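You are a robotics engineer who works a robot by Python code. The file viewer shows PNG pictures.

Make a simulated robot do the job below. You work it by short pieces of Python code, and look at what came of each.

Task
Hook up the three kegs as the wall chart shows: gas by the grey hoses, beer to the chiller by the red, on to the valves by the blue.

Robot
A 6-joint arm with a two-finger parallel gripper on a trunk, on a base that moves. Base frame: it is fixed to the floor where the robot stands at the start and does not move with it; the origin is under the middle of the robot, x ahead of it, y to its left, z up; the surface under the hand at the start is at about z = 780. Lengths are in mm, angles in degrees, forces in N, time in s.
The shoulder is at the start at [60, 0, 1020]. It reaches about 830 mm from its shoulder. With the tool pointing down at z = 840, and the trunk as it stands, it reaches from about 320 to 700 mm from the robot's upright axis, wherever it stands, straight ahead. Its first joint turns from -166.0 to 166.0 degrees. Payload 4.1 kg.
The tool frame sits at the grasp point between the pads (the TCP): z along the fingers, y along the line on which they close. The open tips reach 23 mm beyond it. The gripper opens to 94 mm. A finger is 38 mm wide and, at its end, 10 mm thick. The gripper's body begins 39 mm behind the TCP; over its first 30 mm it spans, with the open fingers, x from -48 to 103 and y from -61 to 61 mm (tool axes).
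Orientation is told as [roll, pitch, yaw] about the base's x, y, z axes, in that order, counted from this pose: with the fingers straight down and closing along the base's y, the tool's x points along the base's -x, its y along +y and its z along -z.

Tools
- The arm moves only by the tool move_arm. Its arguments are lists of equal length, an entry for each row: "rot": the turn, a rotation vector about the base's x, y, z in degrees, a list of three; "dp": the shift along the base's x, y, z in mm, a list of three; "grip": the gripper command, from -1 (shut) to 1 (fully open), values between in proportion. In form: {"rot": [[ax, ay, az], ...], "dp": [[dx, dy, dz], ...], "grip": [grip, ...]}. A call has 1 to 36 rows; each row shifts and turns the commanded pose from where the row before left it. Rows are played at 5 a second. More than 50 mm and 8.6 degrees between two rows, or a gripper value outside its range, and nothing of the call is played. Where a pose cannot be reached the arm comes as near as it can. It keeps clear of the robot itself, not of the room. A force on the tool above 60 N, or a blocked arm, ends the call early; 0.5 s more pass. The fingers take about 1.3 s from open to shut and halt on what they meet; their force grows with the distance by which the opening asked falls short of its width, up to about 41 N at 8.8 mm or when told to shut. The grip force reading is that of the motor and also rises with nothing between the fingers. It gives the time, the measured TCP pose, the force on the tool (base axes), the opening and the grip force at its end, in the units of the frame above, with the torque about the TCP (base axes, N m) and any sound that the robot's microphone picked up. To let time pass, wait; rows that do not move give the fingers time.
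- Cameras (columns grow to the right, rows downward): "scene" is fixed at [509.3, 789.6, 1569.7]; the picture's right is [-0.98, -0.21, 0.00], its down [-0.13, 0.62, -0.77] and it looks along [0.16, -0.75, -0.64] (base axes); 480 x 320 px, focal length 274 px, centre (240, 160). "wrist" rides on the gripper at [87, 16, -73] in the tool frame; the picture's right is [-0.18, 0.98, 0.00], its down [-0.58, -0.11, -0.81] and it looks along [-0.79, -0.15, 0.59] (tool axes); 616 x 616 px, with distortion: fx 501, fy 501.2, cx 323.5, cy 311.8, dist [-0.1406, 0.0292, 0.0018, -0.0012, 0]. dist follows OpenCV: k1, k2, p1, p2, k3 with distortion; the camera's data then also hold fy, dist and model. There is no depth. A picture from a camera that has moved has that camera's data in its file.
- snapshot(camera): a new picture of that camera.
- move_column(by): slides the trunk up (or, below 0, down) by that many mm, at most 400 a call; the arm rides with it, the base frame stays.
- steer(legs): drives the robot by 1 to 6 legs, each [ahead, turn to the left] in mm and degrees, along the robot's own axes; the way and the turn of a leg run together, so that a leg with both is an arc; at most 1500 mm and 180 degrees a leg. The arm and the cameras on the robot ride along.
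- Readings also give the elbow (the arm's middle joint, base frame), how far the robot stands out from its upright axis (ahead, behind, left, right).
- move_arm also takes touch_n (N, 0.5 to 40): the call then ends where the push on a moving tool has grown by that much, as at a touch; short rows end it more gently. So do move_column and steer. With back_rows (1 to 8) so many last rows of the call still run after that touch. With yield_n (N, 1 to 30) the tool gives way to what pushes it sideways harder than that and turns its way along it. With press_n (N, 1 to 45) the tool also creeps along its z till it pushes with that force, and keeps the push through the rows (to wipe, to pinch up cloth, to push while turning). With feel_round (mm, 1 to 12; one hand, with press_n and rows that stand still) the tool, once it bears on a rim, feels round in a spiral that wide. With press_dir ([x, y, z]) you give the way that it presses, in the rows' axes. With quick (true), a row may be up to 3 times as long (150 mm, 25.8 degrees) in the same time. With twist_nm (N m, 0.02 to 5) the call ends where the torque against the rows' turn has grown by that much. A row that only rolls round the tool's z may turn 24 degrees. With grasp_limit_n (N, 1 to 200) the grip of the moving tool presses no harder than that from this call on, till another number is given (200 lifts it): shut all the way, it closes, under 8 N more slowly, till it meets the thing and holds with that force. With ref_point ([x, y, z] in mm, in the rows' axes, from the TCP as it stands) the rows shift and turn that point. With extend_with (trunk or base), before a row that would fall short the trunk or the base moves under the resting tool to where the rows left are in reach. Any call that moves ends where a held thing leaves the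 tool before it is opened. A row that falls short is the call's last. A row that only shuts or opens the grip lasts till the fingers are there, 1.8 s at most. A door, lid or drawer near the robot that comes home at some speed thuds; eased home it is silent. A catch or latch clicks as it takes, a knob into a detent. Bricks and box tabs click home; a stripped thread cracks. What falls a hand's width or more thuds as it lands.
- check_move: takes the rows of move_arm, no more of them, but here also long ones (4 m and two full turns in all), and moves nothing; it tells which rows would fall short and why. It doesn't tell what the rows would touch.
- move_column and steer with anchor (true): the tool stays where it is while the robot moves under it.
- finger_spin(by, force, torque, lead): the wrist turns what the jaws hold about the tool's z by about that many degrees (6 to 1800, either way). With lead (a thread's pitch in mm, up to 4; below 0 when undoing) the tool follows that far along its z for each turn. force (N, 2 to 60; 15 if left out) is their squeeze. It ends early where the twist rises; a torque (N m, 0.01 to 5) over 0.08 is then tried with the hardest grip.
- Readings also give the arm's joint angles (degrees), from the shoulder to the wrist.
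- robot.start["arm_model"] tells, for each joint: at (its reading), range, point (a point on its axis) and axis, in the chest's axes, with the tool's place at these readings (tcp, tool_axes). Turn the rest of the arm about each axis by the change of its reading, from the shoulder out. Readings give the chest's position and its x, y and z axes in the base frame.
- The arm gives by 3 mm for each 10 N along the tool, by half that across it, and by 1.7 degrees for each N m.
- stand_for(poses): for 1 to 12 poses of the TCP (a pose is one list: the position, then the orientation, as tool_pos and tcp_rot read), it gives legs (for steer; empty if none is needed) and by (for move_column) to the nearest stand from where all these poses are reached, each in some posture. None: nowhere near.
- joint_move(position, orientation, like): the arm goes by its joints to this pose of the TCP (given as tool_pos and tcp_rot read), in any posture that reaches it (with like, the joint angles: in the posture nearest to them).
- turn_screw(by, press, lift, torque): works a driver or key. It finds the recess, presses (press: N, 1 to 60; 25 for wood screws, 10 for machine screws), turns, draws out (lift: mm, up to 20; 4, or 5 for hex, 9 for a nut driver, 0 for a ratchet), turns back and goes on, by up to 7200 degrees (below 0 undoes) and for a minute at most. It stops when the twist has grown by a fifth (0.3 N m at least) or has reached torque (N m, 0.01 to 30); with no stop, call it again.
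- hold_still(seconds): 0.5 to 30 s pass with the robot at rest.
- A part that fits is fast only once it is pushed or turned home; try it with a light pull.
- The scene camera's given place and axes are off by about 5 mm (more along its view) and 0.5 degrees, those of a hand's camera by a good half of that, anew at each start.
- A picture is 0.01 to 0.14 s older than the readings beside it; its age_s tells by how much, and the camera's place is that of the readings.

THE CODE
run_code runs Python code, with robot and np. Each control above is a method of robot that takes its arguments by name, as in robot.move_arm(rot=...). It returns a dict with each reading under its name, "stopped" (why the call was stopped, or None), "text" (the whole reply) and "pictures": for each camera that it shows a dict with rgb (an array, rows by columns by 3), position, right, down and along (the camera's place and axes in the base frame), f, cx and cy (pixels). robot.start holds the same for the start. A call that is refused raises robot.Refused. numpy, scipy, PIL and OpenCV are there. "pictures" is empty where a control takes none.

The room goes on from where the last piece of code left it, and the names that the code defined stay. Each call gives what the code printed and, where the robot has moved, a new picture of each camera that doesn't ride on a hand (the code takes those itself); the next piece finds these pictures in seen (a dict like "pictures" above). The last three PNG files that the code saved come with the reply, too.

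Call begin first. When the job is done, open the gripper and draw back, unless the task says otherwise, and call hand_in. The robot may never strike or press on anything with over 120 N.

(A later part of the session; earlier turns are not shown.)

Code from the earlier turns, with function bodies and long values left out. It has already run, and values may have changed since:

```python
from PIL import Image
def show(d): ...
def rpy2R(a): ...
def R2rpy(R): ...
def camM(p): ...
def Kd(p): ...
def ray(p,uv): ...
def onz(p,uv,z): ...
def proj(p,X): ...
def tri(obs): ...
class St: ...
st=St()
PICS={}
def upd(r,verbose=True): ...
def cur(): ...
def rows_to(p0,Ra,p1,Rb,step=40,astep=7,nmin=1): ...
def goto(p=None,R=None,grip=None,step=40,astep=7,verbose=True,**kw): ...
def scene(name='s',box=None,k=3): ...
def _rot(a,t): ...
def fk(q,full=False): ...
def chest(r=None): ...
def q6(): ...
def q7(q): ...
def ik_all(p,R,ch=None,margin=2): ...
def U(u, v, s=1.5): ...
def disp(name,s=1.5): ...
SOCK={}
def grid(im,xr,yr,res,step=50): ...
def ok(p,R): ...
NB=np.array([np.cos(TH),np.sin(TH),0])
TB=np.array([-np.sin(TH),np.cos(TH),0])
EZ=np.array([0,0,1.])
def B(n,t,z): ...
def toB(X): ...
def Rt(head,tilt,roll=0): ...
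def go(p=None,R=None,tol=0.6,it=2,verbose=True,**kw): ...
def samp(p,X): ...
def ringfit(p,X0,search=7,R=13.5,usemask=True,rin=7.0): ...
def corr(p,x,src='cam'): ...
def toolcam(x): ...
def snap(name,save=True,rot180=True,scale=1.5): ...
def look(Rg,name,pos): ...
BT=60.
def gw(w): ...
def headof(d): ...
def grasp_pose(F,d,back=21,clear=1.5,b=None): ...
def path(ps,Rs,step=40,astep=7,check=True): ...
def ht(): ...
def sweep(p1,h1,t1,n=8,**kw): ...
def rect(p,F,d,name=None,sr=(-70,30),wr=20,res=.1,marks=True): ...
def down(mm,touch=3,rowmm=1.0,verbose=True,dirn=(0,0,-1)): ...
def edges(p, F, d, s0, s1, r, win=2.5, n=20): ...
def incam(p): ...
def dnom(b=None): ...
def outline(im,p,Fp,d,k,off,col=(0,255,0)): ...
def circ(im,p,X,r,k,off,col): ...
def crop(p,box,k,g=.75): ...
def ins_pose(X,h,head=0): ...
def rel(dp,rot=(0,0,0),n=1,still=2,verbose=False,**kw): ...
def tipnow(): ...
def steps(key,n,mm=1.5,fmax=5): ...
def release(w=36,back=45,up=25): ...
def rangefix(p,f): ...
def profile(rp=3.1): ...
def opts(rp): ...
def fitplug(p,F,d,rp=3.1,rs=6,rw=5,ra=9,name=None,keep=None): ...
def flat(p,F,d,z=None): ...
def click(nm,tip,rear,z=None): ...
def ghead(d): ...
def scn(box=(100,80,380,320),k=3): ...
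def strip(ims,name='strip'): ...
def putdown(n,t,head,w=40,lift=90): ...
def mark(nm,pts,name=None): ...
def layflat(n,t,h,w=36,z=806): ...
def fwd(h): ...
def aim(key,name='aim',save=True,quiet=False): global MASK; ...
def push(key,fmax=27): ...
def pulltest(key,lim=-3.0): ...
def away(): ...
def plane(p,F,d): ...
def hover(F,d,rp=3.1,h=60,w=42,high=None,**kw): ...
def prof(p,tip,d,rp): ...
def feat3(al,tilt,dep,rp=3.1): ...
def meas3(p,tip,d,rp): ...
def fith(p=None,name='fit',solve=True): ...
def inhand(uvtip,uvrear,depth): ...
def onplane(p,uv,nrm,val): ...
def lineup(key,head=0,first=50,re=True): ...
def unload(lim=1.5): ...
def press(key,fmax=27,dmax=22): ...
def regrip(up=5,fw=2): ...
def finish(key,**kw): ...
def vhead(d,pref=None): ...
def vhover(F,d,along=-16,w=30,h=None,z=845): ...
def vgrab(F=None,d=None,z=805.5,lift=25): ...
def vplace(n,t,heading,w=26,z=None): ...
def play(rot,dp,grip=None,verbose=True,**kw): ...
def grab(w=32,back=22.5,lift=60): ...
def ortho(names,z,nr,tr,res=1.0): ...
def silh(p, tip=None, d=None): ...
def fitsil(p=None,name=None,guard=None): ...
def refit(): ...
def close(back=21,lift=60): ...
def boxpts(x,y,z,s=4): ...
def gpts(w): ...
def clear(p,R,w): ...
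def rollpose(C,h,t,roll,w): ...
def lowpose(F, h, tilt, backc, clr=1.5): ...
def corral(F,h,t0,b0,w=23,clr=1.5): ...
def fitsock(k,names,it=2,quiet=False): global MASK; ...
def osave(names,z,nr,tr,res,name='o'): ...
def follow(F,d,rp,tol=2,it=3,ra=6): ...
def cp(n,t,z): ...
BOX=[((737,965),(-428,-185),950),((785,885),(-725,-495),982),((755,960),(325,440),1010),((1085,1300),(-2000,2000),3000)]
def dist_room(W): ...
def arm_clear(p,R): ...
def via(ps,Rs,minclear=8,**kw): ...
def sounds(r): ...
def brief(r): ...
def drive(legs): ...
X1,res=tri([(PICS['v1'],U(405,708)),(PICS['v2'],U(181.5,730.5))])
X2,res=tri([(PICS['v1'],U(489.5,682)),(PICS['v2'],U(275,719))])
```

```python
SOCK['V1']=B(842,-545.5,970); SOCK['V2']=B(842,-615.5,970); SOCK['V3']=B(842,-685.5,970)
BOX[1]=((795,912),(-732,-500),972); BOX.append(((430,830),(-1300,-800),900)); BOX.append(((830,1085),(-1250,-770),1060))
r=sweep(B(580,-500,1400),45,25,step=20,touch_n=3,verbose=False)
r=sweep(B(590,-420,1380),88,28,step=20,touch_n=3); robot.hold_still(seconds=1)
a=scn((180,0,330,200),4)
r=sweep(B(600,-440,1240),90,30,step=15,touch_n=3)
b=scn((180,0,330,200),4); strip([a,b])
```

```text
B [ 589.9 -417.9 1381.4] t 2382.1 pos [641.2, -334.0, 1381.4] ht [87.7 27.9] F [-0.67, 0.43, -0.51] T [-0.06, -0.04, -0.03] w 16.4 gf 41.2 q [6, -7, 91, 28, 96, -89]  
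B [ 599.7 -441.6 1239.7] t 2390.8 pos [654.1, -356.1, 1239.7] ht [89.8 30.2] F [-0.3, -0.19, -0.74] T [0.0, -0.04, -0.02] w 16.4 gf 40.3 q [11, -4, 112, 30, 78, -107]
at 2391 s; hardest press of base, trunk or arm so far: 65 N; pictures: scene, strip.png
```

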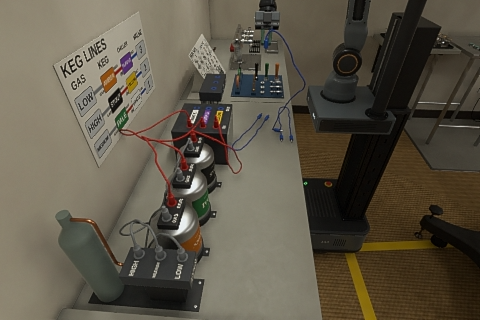

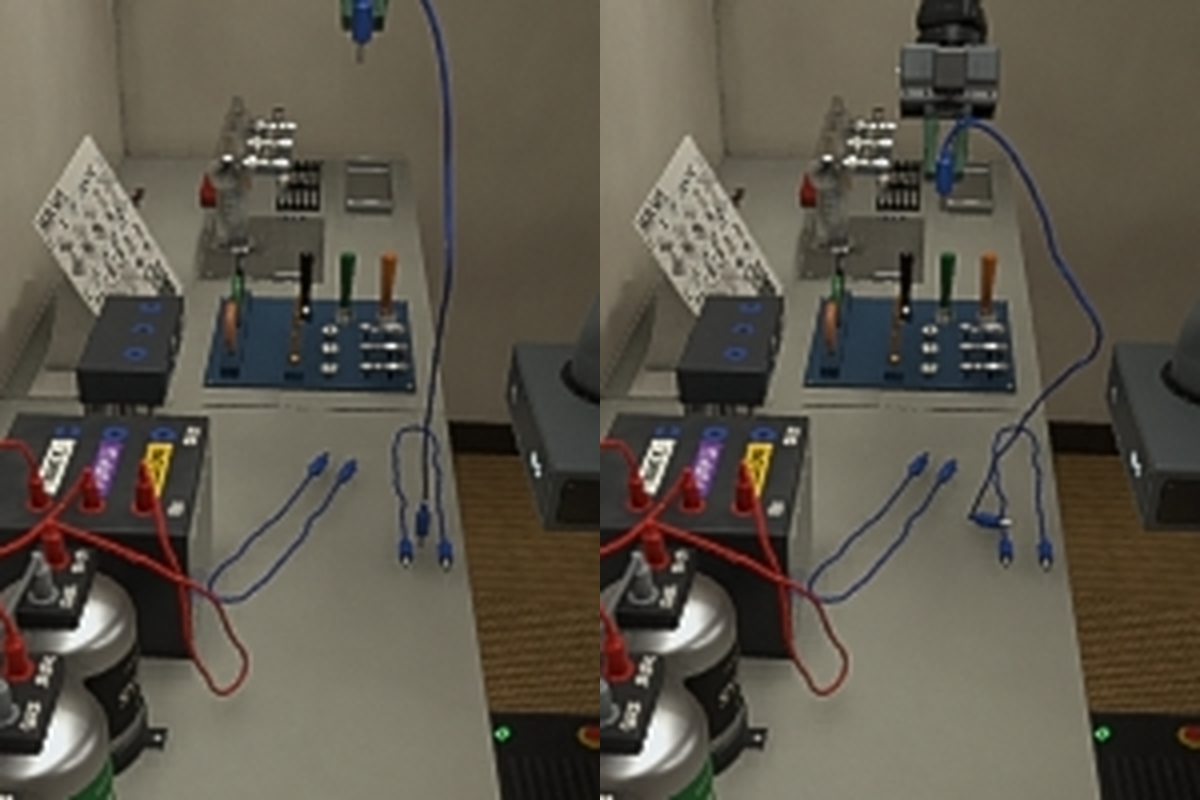

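```python
r=sweep(B(730,-520,1130),88,30,step=15,touch_n=3)
a=scn((180,20,330,200),4)
if not r['stopped']: r=via(*zip(ins_pose(SOCK['V1'],55,85)),step=12,touch_n=3)
b=scn((180,20,330,200),4); strip([a,b]); snap('hv')
```

```text
B [ 730.7 -520.5 1130.1] t 2399.2 pos [794.6, -416.5, 1130.1] ht [88. 30.] F [0.42, 0.09, -0.8] T [-0.05, -0.04, 0.03] w 16.4 gf 41.0 q [17, 27, 91, 31, 72, -116]  
B [ 837.7 -561.5 1074.3] t 2405.1 pos [906.2, -442.6, 1074.3] ht [85.1 29.1] F [-0.3, 0.2, -0.78] T [-0.01, -0.04, 0.02] w 16.4 gf 41.3 q [18, 54, 56, 29, 79, -110]
at 2405 s; hardest press of base, trunk or arm so far: 65 N; pictures: scene, strip.png, hv.png
```

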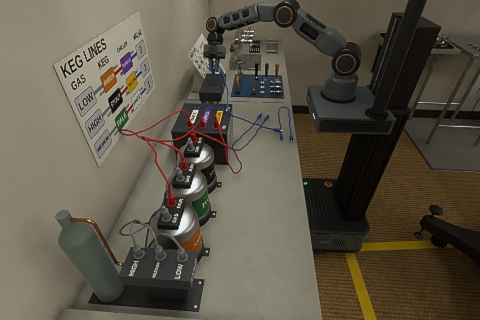

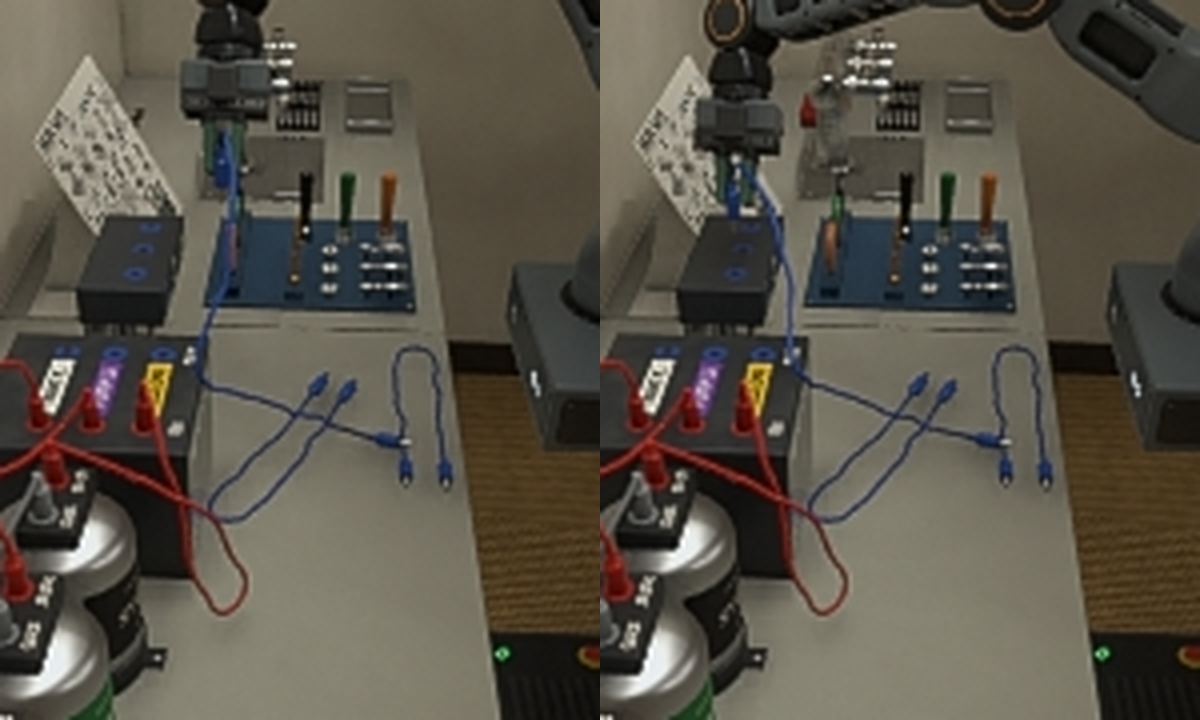

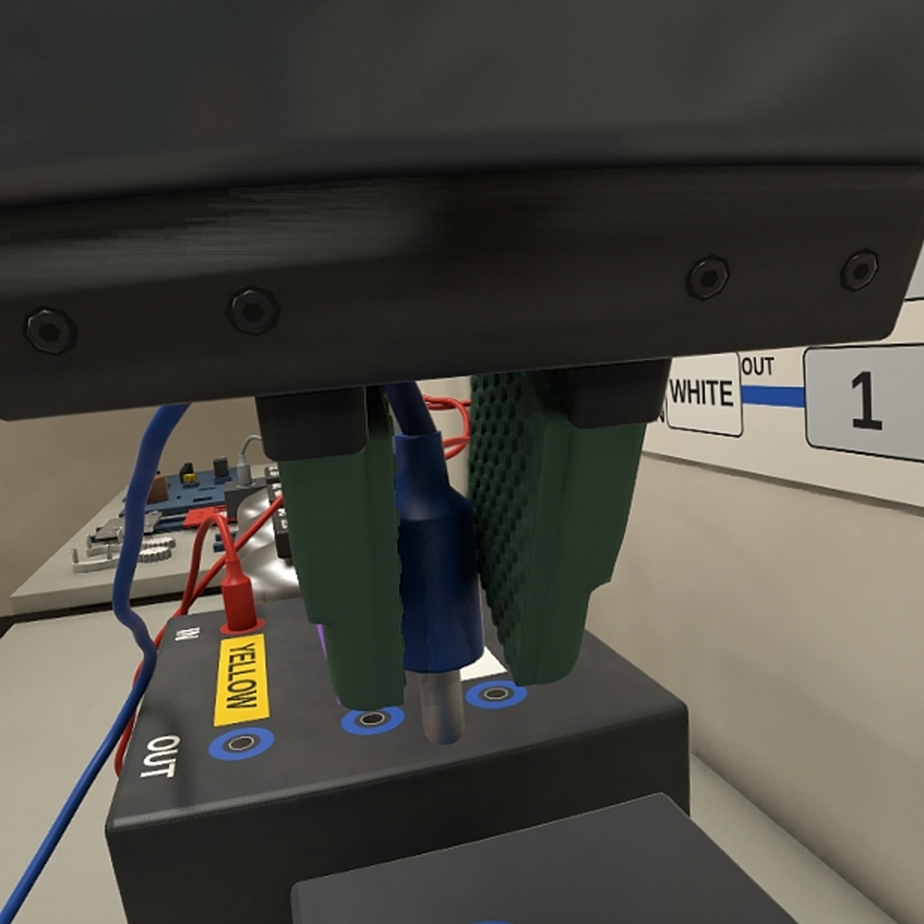

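```python
lineup('V1',head=85,first=0)
```

```text
tilt 0.0  tip [ 8.8  1.  53.2] along 40.0 side -0.2 q 0.71 1.13
ring (array([ 843.4, -545.3,  969.8]), 'R 13.24 sc 0.85 n 72') tip-socket [-0.9 -0.8 20.5] dir [ 0. -0.]
ring (array([ 841.4, -544.5,  969.4]), 'R 13.18 sc 0.81 n 72') tip-socket [-0.1 -0.8 10.8] dir [0. 0.]
ring (array([ 842. , -545. ,  969.5]), 'R 13.18 sc 0.73 n 61') tip-socket [-0.  -0.   5.1] dir [0.1 0.1]
at 2409 s; hardest press of base, trunk or arm so far: 65 N; pictures: scene, aim.png
```

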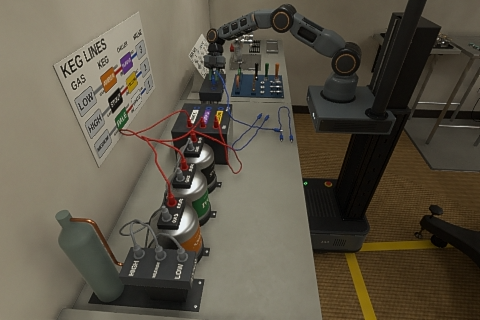

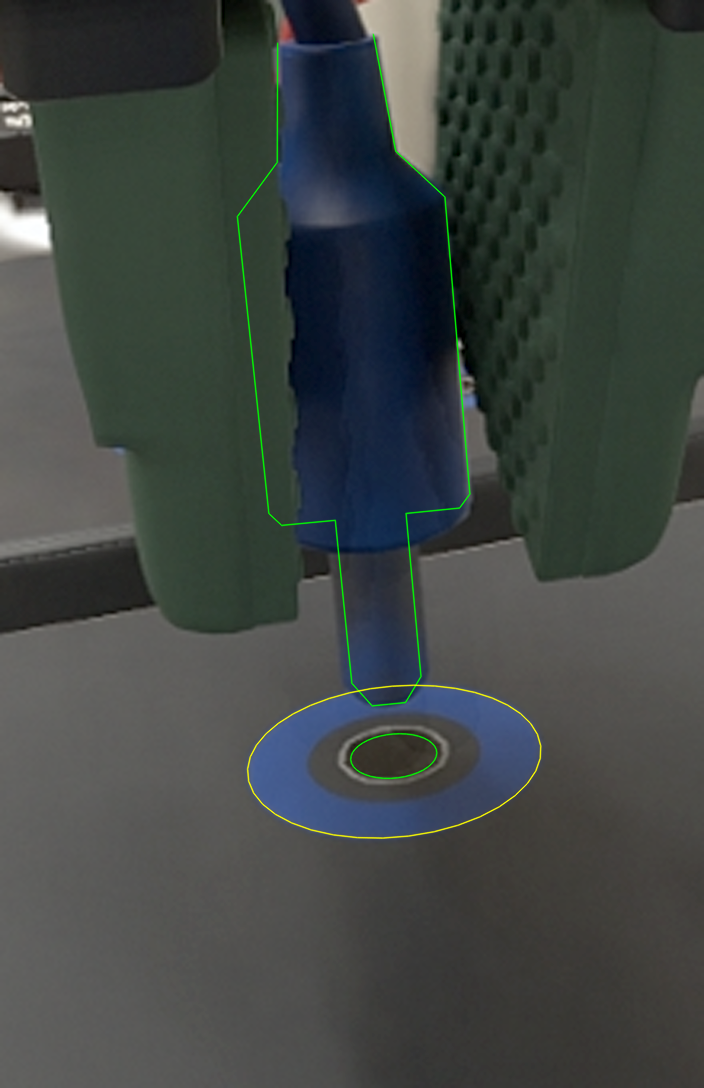

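```python
print(finish('V1',w=32,back=40,up=35)); scn((180,40,330,200),6).save('s.png')
```

```text
ring (array([ 843. , -545.7,  969.6]), 'R 13.19 sc 0.65 n 59') tip-socket [ 0.1 -0.2  3. ] dir [ 0.1 -0. ]
-1.7:[0, 0, 0] 0.6:[0, 0, 0] 2.5:[0, -1, 0] 3.5:[0, -2, 2] 6.0:[0, -2, 2] 7.4:[1, -3, 4] 8.0:[0, -1, 3] 10.9:[0, -1, 3] 10.9:[-1, 1, 6] 11.2:[0, 0, 8] 12.7:[0, 0, 10] 13.5:[0, -2, 12] 14.8:[-1, -2, 16] 18.5:[-1, -2, 12]['heard: snap']
SNAP
home 18.5 [1.27, 0.39, 15.24] []
pull -0.1:3.8 -0.0:0.4 0.0:-4.8
t 2430.3 pos [914.4, -486.8, 1035.1] ht [84.9 29.9] F [0.0, 0.37, 0.02] T [0.01, 0.03, 0.0] w 31.6 gf 0.1 q [22, 60, 51, 29, 79, -114]  
True
at 2430 s; hardest press of base, trunk or arm so far: 65 N; pictures: scene, done.png, s.png
```

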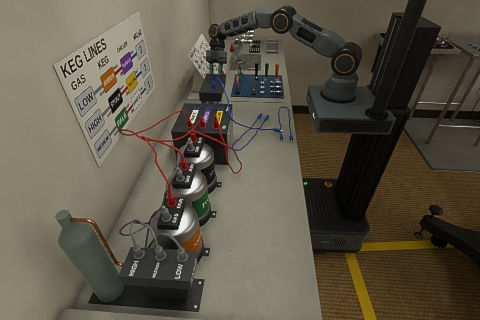

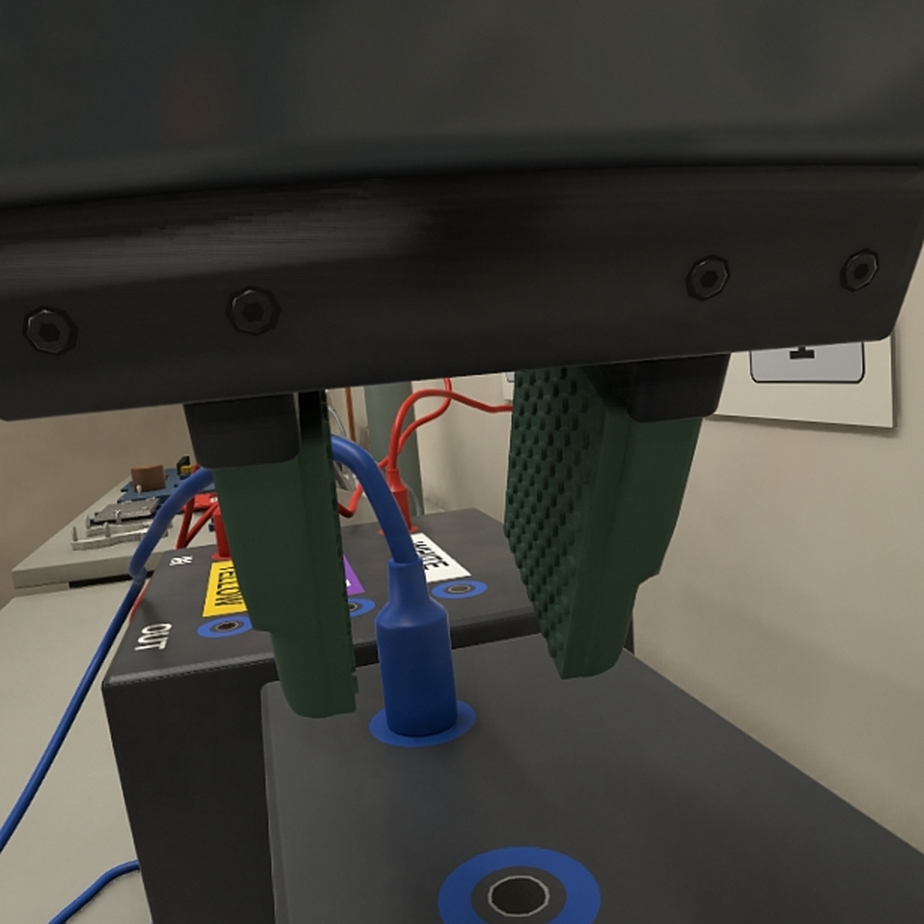

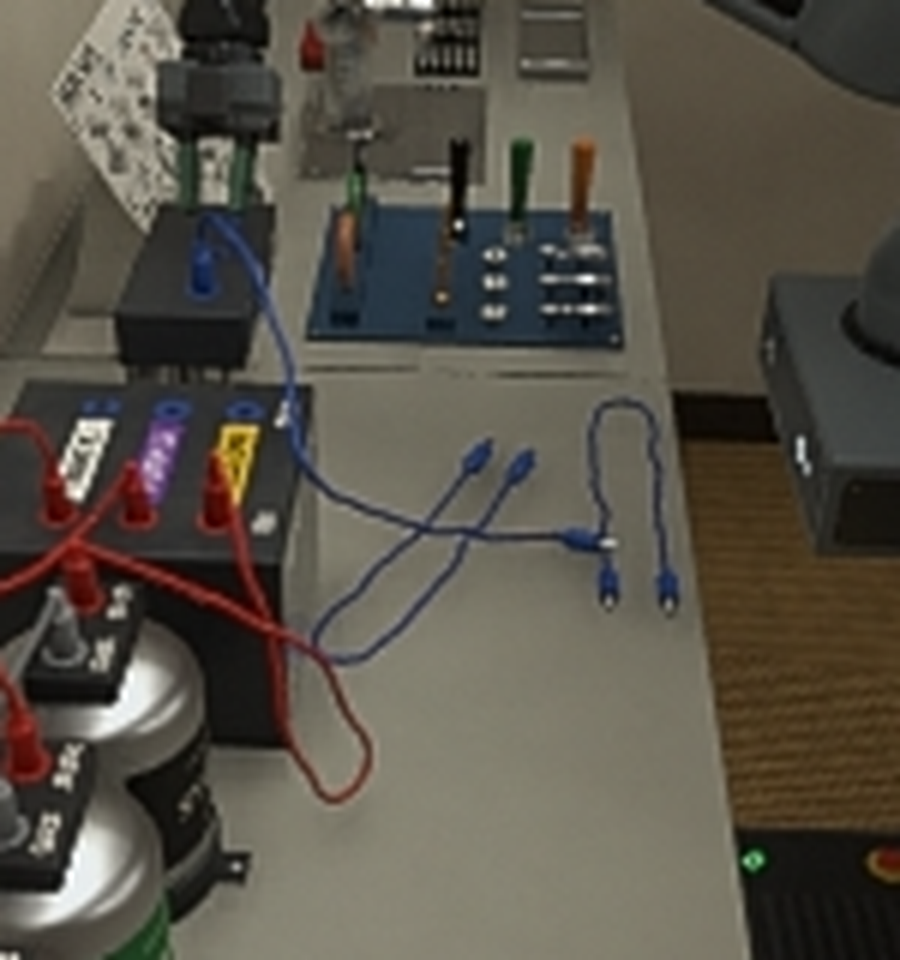

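```python
r=rel(-40*NB+60*EZ,n=5)
sweep(B(640,-600,1100),40,10,step=25,grip=1,verbose=False)
sweep(B(560,-560,1000),10,-25,step=25,verbose=False)
sweep(B(530,-500,950),0,-30,step=20); snap('b2')
osave(['b2'],787,(400,740),(-700,-300),0.45)
```

```text
B [ 530.4 -500.7  949.8] t 2438.2 pos [593.4, -424.1, 949.8] ht [  0.1 -29.9] F [-0.24, 0.17, 0.17] T [-0.01, 0.01, -0.05] w 93.8 gf 0.1 q [6, 32, 125, -2, 53, -2]
at 2438 s; hardest press of base, trunk or arm so far: 65 N; pictures: scene, b2.png, o.png
```

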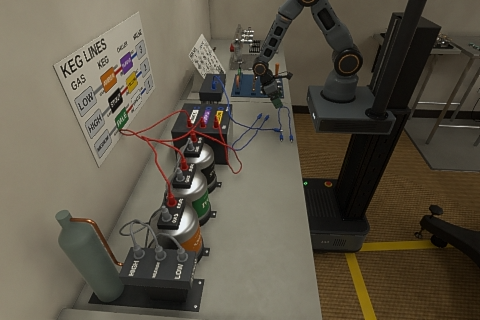

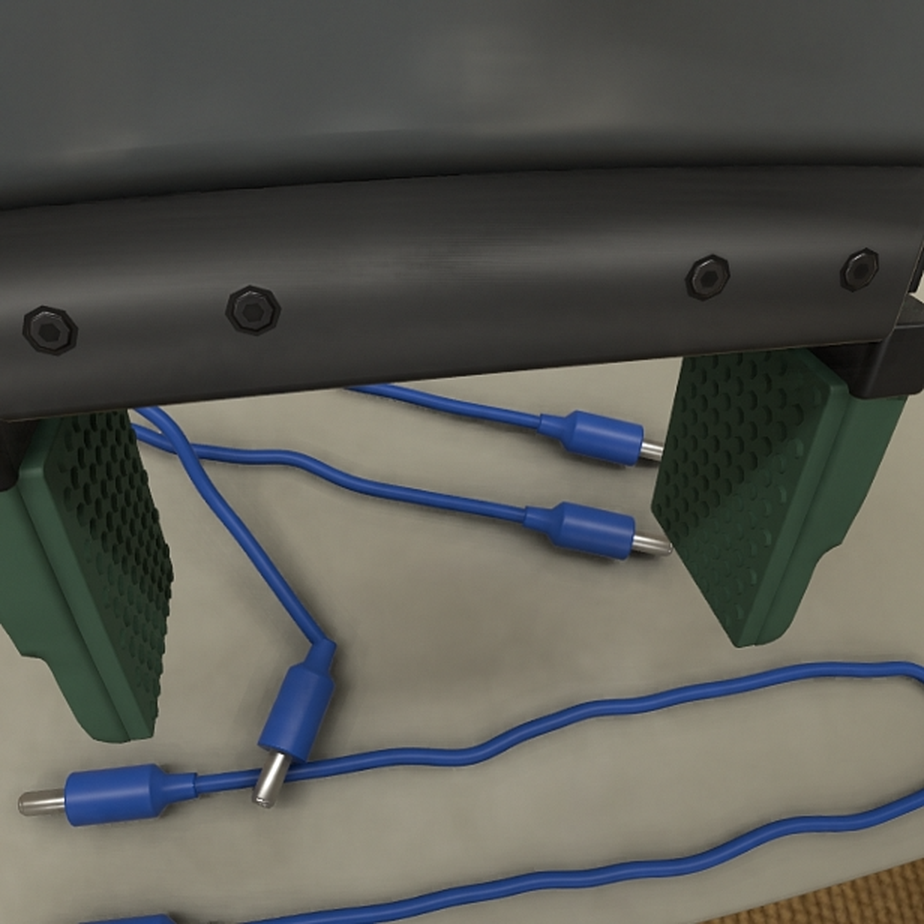

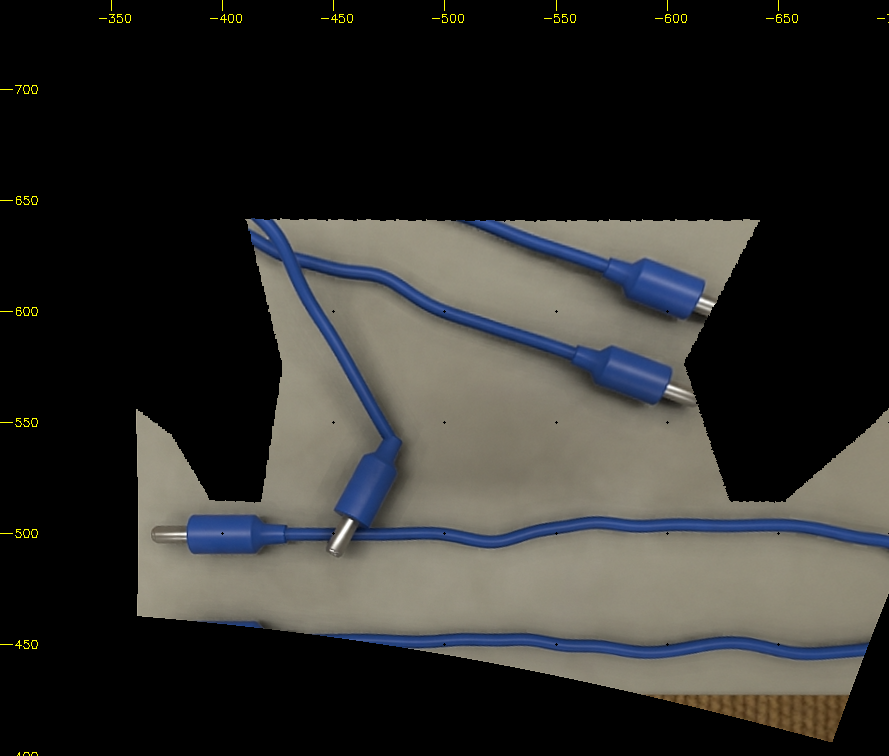

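```python
F,d=click('b2',(262,806),(326,644),z=789)
hover(F,d,rp=3.9,w=30)
grab(w=28,back=21)
```

```text
plug F [ 505.3 -458.1  789. ] head 152.1 len 58.0
fit [ 1.  -1.1  1.4] 0.37 [ 504.5 -456.8  788. ] 153.5
fit [-1.8 -1.2  0.2] 0.368
  [stop] stopped in row 6: the force on the tool changed by as much a
corner z 781.0 F [-0.2, -0.1, 1.2]
width 16.6 [0.11, -0.1, -0.01]
t 2450.6 pos [593.1, -394.8, 868.4] ht [-26.3 -60.3] F [0.13, -0.36, -0.25] T [0.02, 0.01, -0.03] w 16.6 gf 41.1 q [10, 62, 102, 16, 76, 5]  
tilt 8.4  tip [14.4  0.4 49.5] along 39.6 side -1.4 q 0.83 1.09
at 2451 s; hardest press of base, trunk or arm so far: 65 N; pictures: scene, hv.png, fit.png
```

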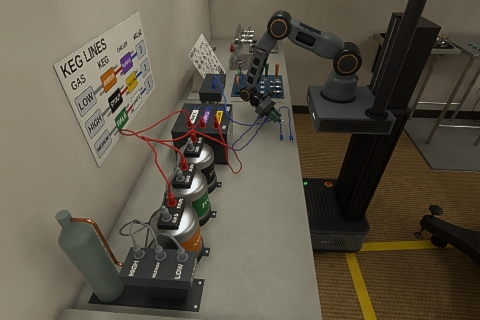

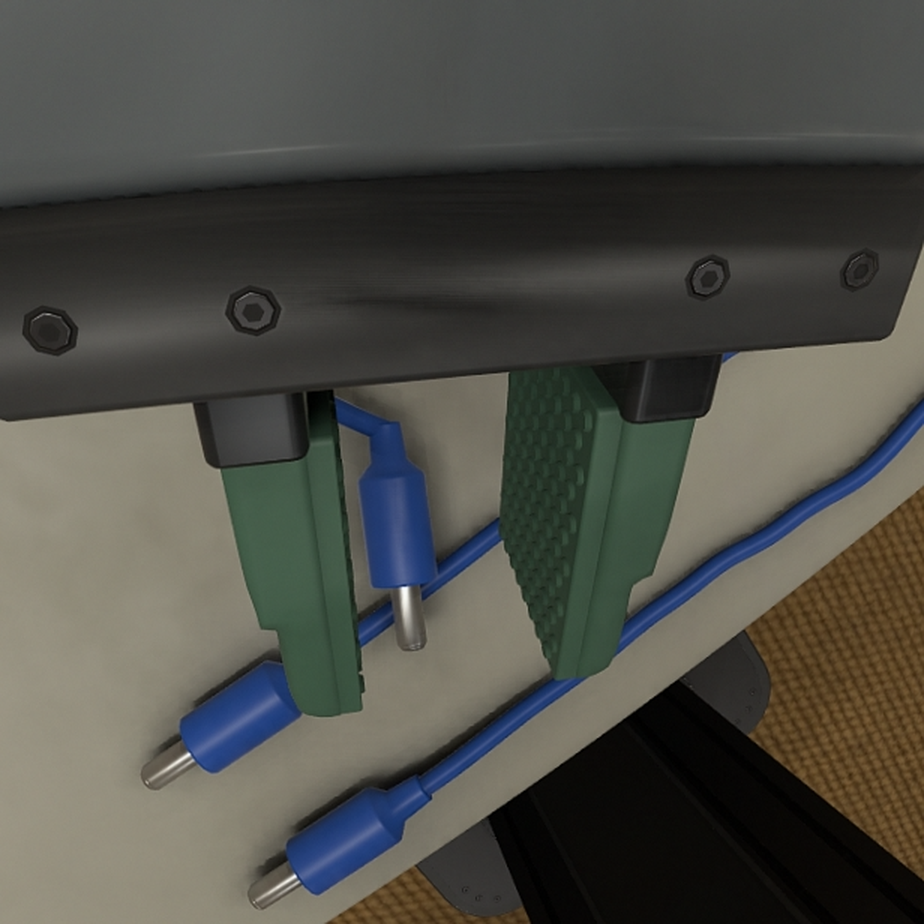

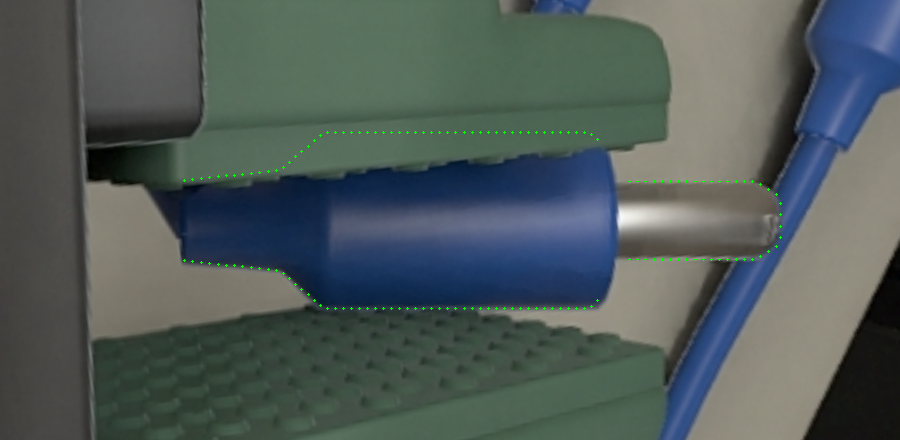

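```python
r=sweep(B(590,-470,1080),-15,-15,step=20,touch_n=3)
if not r['stopped']: r=sweep(B(700,-490,1480),0,50,step=20,touch_n=3)
a=scn((130,0,310,180),3)
if not r['stopped']: r=sweep(B(930,-480,1450),0,75,step=15,touch_n=3)
b=scn((130,0,310,180),3)
if not r['stopped']: r=sweep(B(975,-410,1280),5,62,step=15,touch_n=3)
c=scn((130,0,310,180),3); strip([a,b,c])
```

```text
B [ 591.5 -471.4 1080.4] t 2460.0 pos [650.0, -386.8, 1080.4] ht [-15.  -14.7] F [-0.37, 0.2, -0.07] T [0.02, 0.02, -0.02] w 16.6 gf 41.2 q [2, 12, 119, 4, 62, 12]  
B [ 701.  -486.5 1480.5] t 2477.1 pos [760.5, -386.9, 1480.5] ht [-0.1 49.8] F [0.2, -0.28, -0.47] T [-0.01, 0.0, -0.04] w 16.6 gf 41.1 q [4, -7, 82, 2, 56, -3]  
B [ 928.8 -482.3 1449.4] t 2487.1 pos [985.7, -351.8, 1449.4] ht [ 0.2 75.3] F [0.05, -0.38, -0.42] T [-0.04, 0.0, 0.01] w 16.6 gf 41.1 q [2, 26, 56, 3, 22, -3]  
B [ 972.7 -410.3 1279.5] t 2495.4 pos [1019.4, -274.5, 1279.5] ht [ 4.9 61.7] F [-0.07, 0.05, -0.75] T [0.0, 0.0, -0.02] w 16.6 gf 40.9 q [-4, 39, 59, -1, 20, 1]
at 2495 s; hardest press of base, trunk or arm so far: 65 N; pictures: scene, strip.png
```

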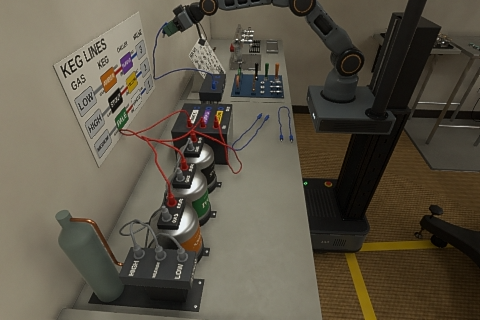

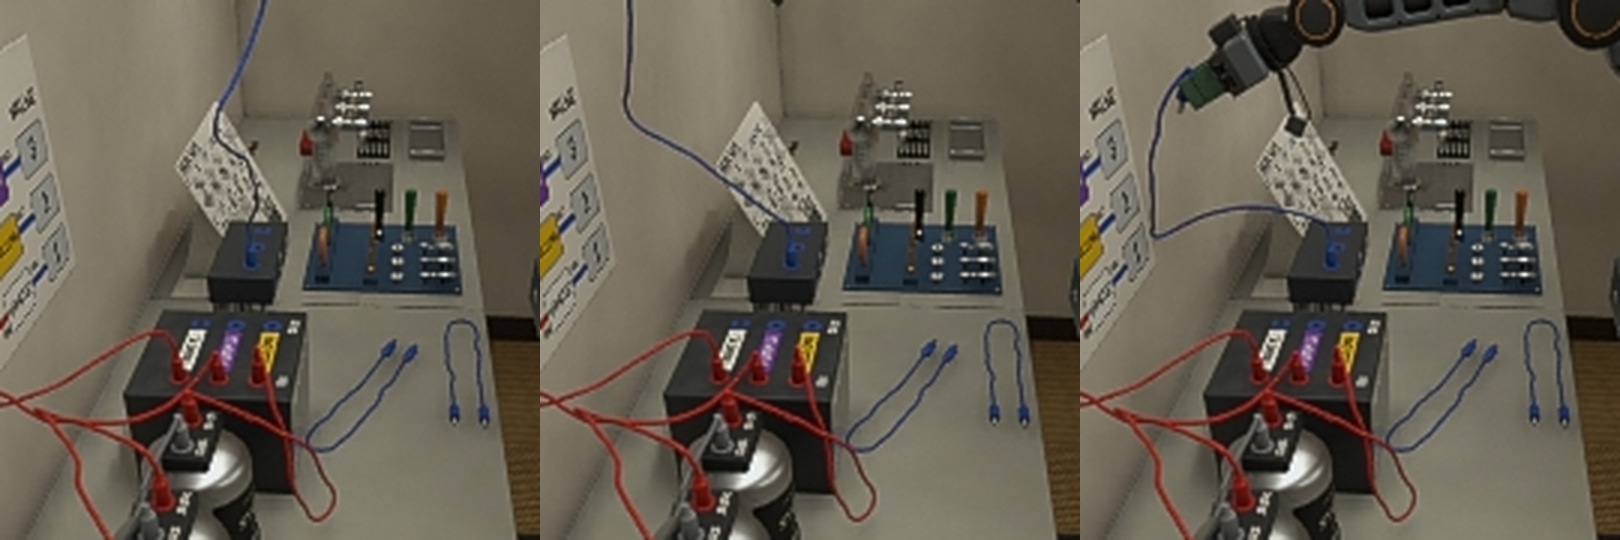

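```python
r=sweep(B(900,-382,1100),0,40,step=15,touch_n=3)
if not r['stopped']: lineup('W_out',head=0)
scn((130,30,310,180),5).save('s.png')
```

```text
B [ 900.2 -382.9 1100.8] t 2503.8 pos [943.8, -257.2, 1100.8] ht [ 0.1 40.2] F [-0.15, -0.31, -0.24] T [-0.02, 0.03, -0.03] w 16.6 gf 41.0 q [-8, 39, 80, -18, 21, 24]  
tilt 9.7  tip [13.   1.  46.2] along 36.1 side -0.5 q 0.65 0.93
ring (array([ 899.1, -380. ,  948.3]), 'R 13.02 sc 0.85 n 72') tip-socket [-4.3  1.4 19.4] dir [-0.1  0. ]
ring (array([ 897.7, -378.6,  948.4]), 'R 13.01 sc 0.80 n 72') tip-socket [ 0.7 -0.6 11.6] dir [-0.  0.]
ring (array([ 899.5, -379.7,  948.6]), 'R 13.04 sc 0.59 n 65') tip-socket [-0.1  0.4  5.8] dir [-0. -0.]
at 2510 s; hardest press of base, trunk or arm so far: 65 N; pictures: scene, aim.png, s.png
```

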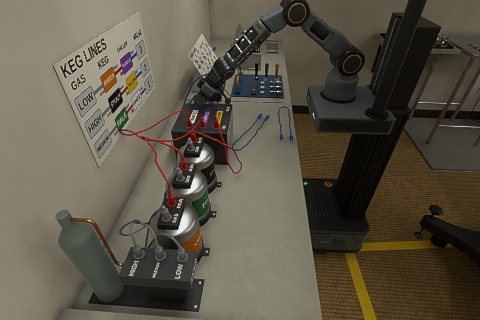

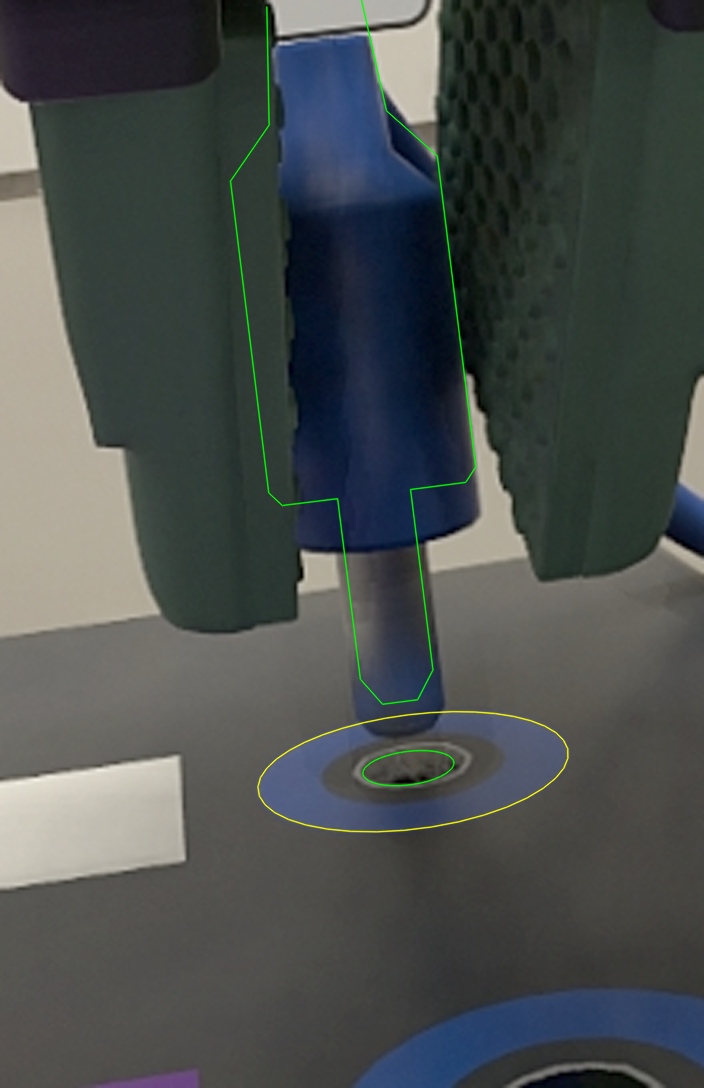

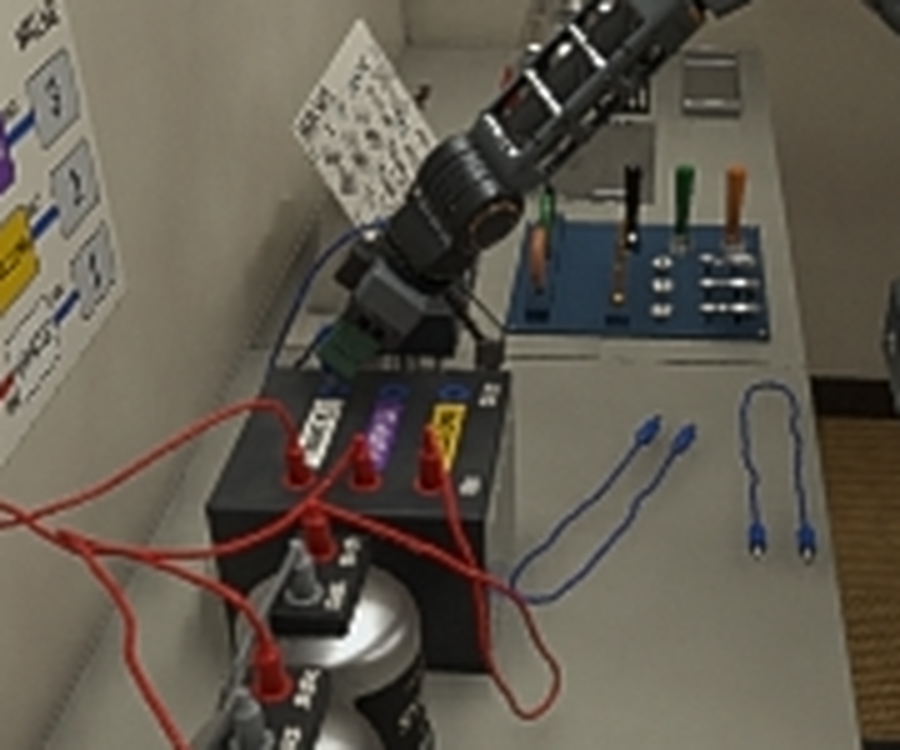

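```python
print(vars(st) if hasattr(st,'__dict__') else st)
print(cur())
```

```text
{'last': {'stopped': None, 'text': "time: 2509.5\ntool_pos: [923.0, -256.7, 999.7]\ntcp_rot: [0.8, -39.7, 7.7]\nwrist_force: [0.1, 0.4, -0.5]\nmean force: [-0.09, 0.02, 0.24]\nwrist_torque: [0.0, 0.04, 0.02]\ngripper_width: 16.6\ngripper_force: 41.1\njoint angles: [-8.8, 46.2, 0.0, 87.7, -41.3, 8.9, 48.9]\nelbow: [556.7, -357.6, 1344.3]\njoints allow a turn about the tool's z of: [120.0, -220.0]\ntrunk travel left (down, up): [-583.0, 7.0]\nrobot x, y, heading: [261.9, -447.4, 9.3]\nstands out: [715.0, 258.0, 274.0, 268.0]\nchest position: [259.1, -445.3, 1153.2]\nchest axes: [[0.987, 0.1608, -0.0001], [-0.1608, 0.987, -0.0001], [0.0001, 0.0001, 1.0]]\nhardest press of base, trunk or arm so far: 65 N\nstops so far: 2", 'time': 2509.5, 'tool_pos': [923.0, -256.7, 999.7], 'tcp_rot': [0.8, -39.7, 7.7], 'wrist_force': [0.1, 0.4, -0.5], 'mean force': [-0.09, 0.02, 0.24], 'wrist_torque': [0.0, 0.04, 0.02], 'gripper_width': 16.6, 'gripper_force': 41.1, 'joint angles': [-8.8, 46.2, 0.0, 87.7, -41.3, 8.9, 48.9], 'elbow': [556.7, -357.6, 1344.3], "joints allow a turn about the tool's z of": [120.0, -220.0], 'trunk travel left (down, up)': [-583.0, 7.0], 'robot x, y, heading': [261.9, -447.4, 9.3], 'stands out': [715.0, 258.0, 274.0, 268.0], 'chest position': [259.1, -445.3, 1153.2], 'chest axes': [[0.987, 0.1608, -0.0001], [-0.1608, 0.987, -0.0001], [0.0001, 0.0001, 1.0]], 'hardest press of base, trunk or arm so far': '65 N', 'stops so far': 2, 'pictures': {}}, 'grip': -1, 'p': array([ 395.6,  -85.2, 1142.9]), 'R': array([[-1.,  0.,  0.],
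       [ 0.,  1.,  0.],
       [ 0.,  0., -1.]]), 'tip': array([13. ,  1. , 46.2]), 'd': array([ 0.6, -0. ,  0.8]), 'aim': (array([ 942.6, -253.7,  954.4]), array([ 942.7, -254.1,  948.6]), {'X': array([ 940.4, -254.1,  949.5]), 'uv': array([310.5, 100. ]), 'R': np.float64(13.044758652927356), 'score': 0.5900319218635559, 'n': 65}, {'position': array([ 807.2, -256.1,  999.7]), 'right': array([0. , 1. , 0.1]), 'down': array([-0.1, -0.1,  1. ]), 'along': array([ 1., -0.,  0.]), 'f': 501.0, 'cx': 323.5, 'cy': 311.8, 'fy': 501.2, 'dist': array([-0.1,  0. ,  0. , -0. ,  0. ]), 'model': 'radial', 'age_s': 0.098, 'rgb': array([[[53, 52, 48],
        [53, 52, 48],
        [54, 52, 49],
        ...,
        [75, 70, 66],
        [74, 69, 65],
        [75, 71, 66]],

       [[53, 51, 48],
        [54, 51, 48],
        [53, 50, 47],
        ...,
        [75, 69, 65],
        [75, 70, 66],
        [75, 71, 66]],

       [[54, 51, 49],
        [52, 50, 46],
        [53, 51, 47],
        ...,
        [75, 70, 66],
        [75, 70, 66],
        [74, 70, 65]],

       ...,

       [[51, 49, 47],
        [51, 50, 46],
        [52, 51, 47],
        ...,
        [51, 49, 45],
        [51, 49, 44],
        [51, 49, 44]],

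       [[51, 50, 47],
        [51, 51, 47],
        [52, 51, 47],
        ...,
        [52, 50, 46],
        [52, 50, 45],
        [52, 50, 46]],

       [[51, 50, 47],
        [51, 51, 48],
        [52, 51, 48],
        ...,
        [52, 50, 46],
        [52, 50, 45],
        [53, 51, 46]]], shape=(616, 616, 3), dtype=uint8), 'tool': (array([ 923. , -256.7,  999.7]), array([[-0.8, -0.1,  0.6],
       [-0.1,  1. ,  0.1],
       [-0.6,  0. , -0.8]])), 'raw': {'position': array([ 808.8, -258.1,  998.1]), 'right': array([0. , 1. , 0.1]), 'down': array([-0.1, -0.1,  1. ]), 'along': array([ 1. , -0. ,  0.1])}}), 'F': array([ 564. , -383.6,  788. ]), 'dw': array([-0.9,  0.3,  0. ]), 'rp': 3.9, 'depth': np.float64(131.0263157894737), 'e': array([-0.1,  0.4,  5.8]), 'z0': np.float64(950.0230300923967), 'side': None, 'tilt': np.float64(9.736842105263126), 'v': (array([ 672.9, -318.6,  788. ]), array([-0.3, -0.9, -0. ]), -10, np.float64(62.0)), 'vz': np.float64(811.5)}
(array([ 923. , -256.7,  999.7]), array([[-0.8, -0.1,  0.6],
       [-0.1,  1. ,  0.1],
       [-0.6,  0. , -0.8]]))
at 2510 s; hardest press of base, trunk or arm so far: 65 N; pictures: none, as the robot has not moved
```

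```python
print(BOX, BT)
st.tip=st.tip+3.5*st.d
e=aim('W_out')
```

```text
[((737, 965), (-428, -185), 950), ((795, 912), (-732, -500), 972), ((755, 960), (325, 440), 1010), ((1085, 1300), (-2000, 2000), 3000), ((430, 830), (-1300, -800), 900), ((830, 1085), (-1250, -770), 1060)] 60.0
ring (array([ 899.6, -379.7,  948.6]), 'R 13.04 sc 0.59 n 65') tip-socket [-0.1  0.4  2.3] dir [-0. -0.]
at 2510 s; hardest press of base, trunk or arm so far: 65 N; pictures: aim.png
```

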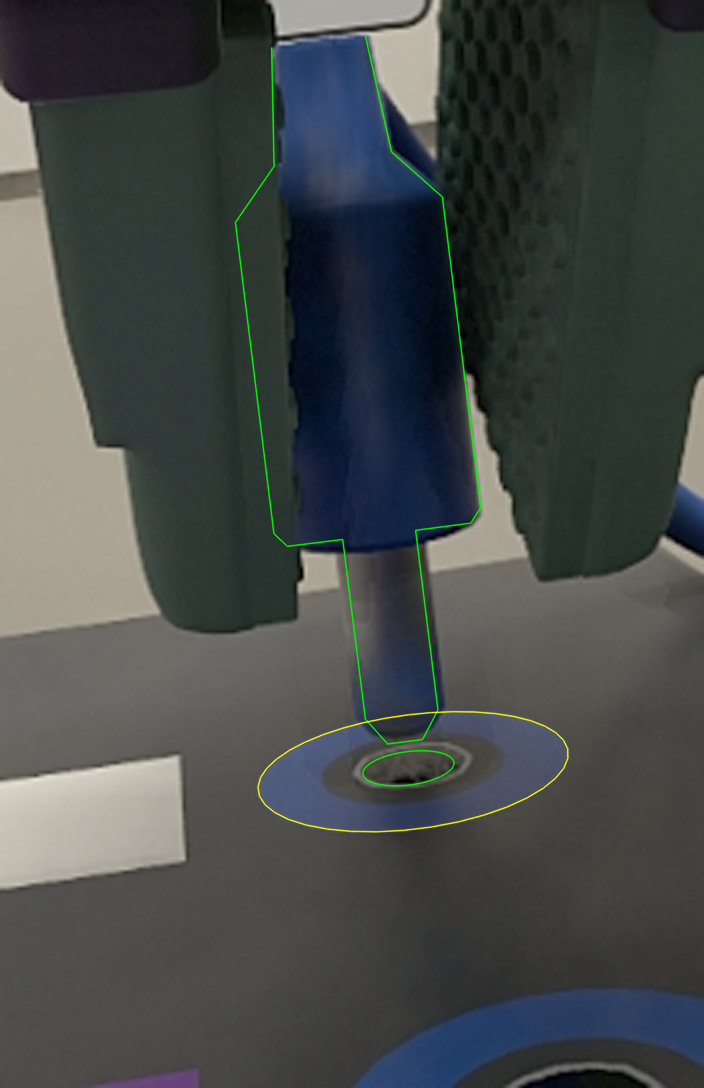

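```python
rel([0,0,3.2],n=2)
e=aim('W_out',save=False); st.e=e; st.z0=tipnow()[2]-e[2]
print(finish('W_out'))
scn((180,20,330,200),5).save('s.png')
```

```text
ring (array([ 899. , -379.9,  948.6]), 'R 13.06 sc 0.78 n 72') tip-socket [0.1 0.4 6.1] dir [-0.2 -0. ]
ring (array([ 899.6, -379. ,  949. ]), 'R 13.15 sc 0.67 n 66') tip-socket [-0.8 -1.   3.3] dir [-0.1  0. ]
-1.9:[0, 0, 0] 0.1:[0, 0, 0] 0.5:[0, 0, 1] 0.5:[-1, 0, 5] 1.8:[-2, 0, 9]
NOT SEATED
False
at 2517 s; hardest press of base, trunk or arm so far: 65 N; pictures: scene, z.png, s.png
```

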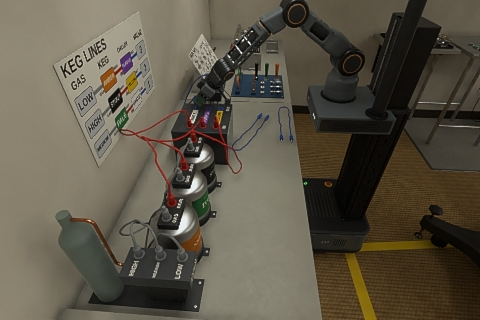

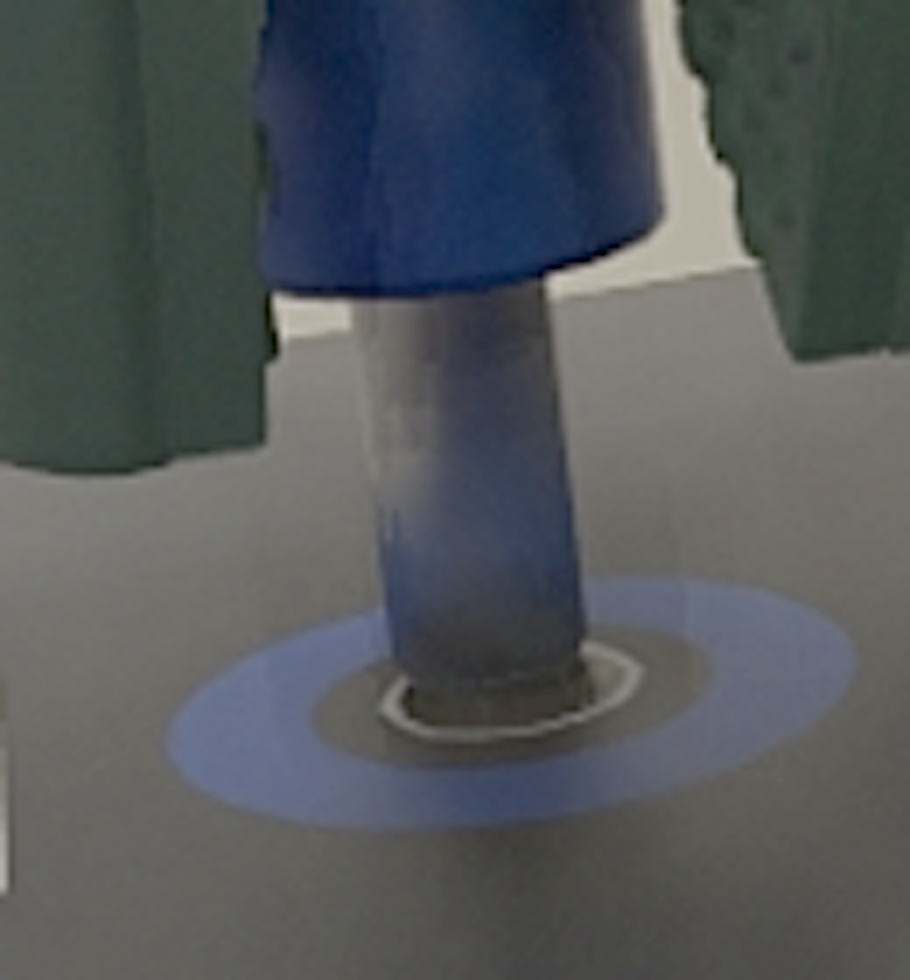

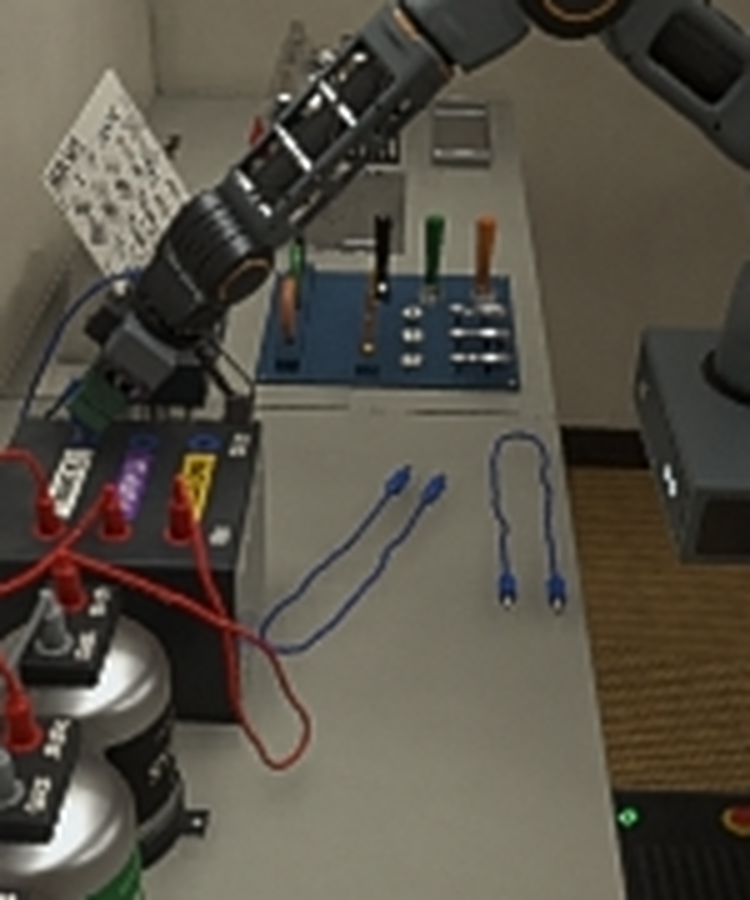

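```python
rel([0,0,5],n=2)
rel(-1.8*NB-0.6*TB,still=3)
log=[]
for i in range(10):
    r=rel([0,0,-1.0],still=3); f=np.array(r['mean force']); dep=st.z0-tipnow()[2]
    log.append('%.1f:%s'%(dep,np.round(toB(f),1).tolist()))
    if f[2]>4 or dep>5: break
print(' '.join(log))
Image.fromarray(crop(snap('z',save=False),(255,70,385,210),7,.6)[::-1,::-1]).save('z.png')
```

```text
3.2:[-0.3, 1.6, 0.2] 3.2:[-1.7, 1.6, 2.1] 5.2:[-0.4, 1.6, 0.5]
at 2521 s; hardest press of base, trunk or arm so far: 65 N; pictures: scene, z.png
```

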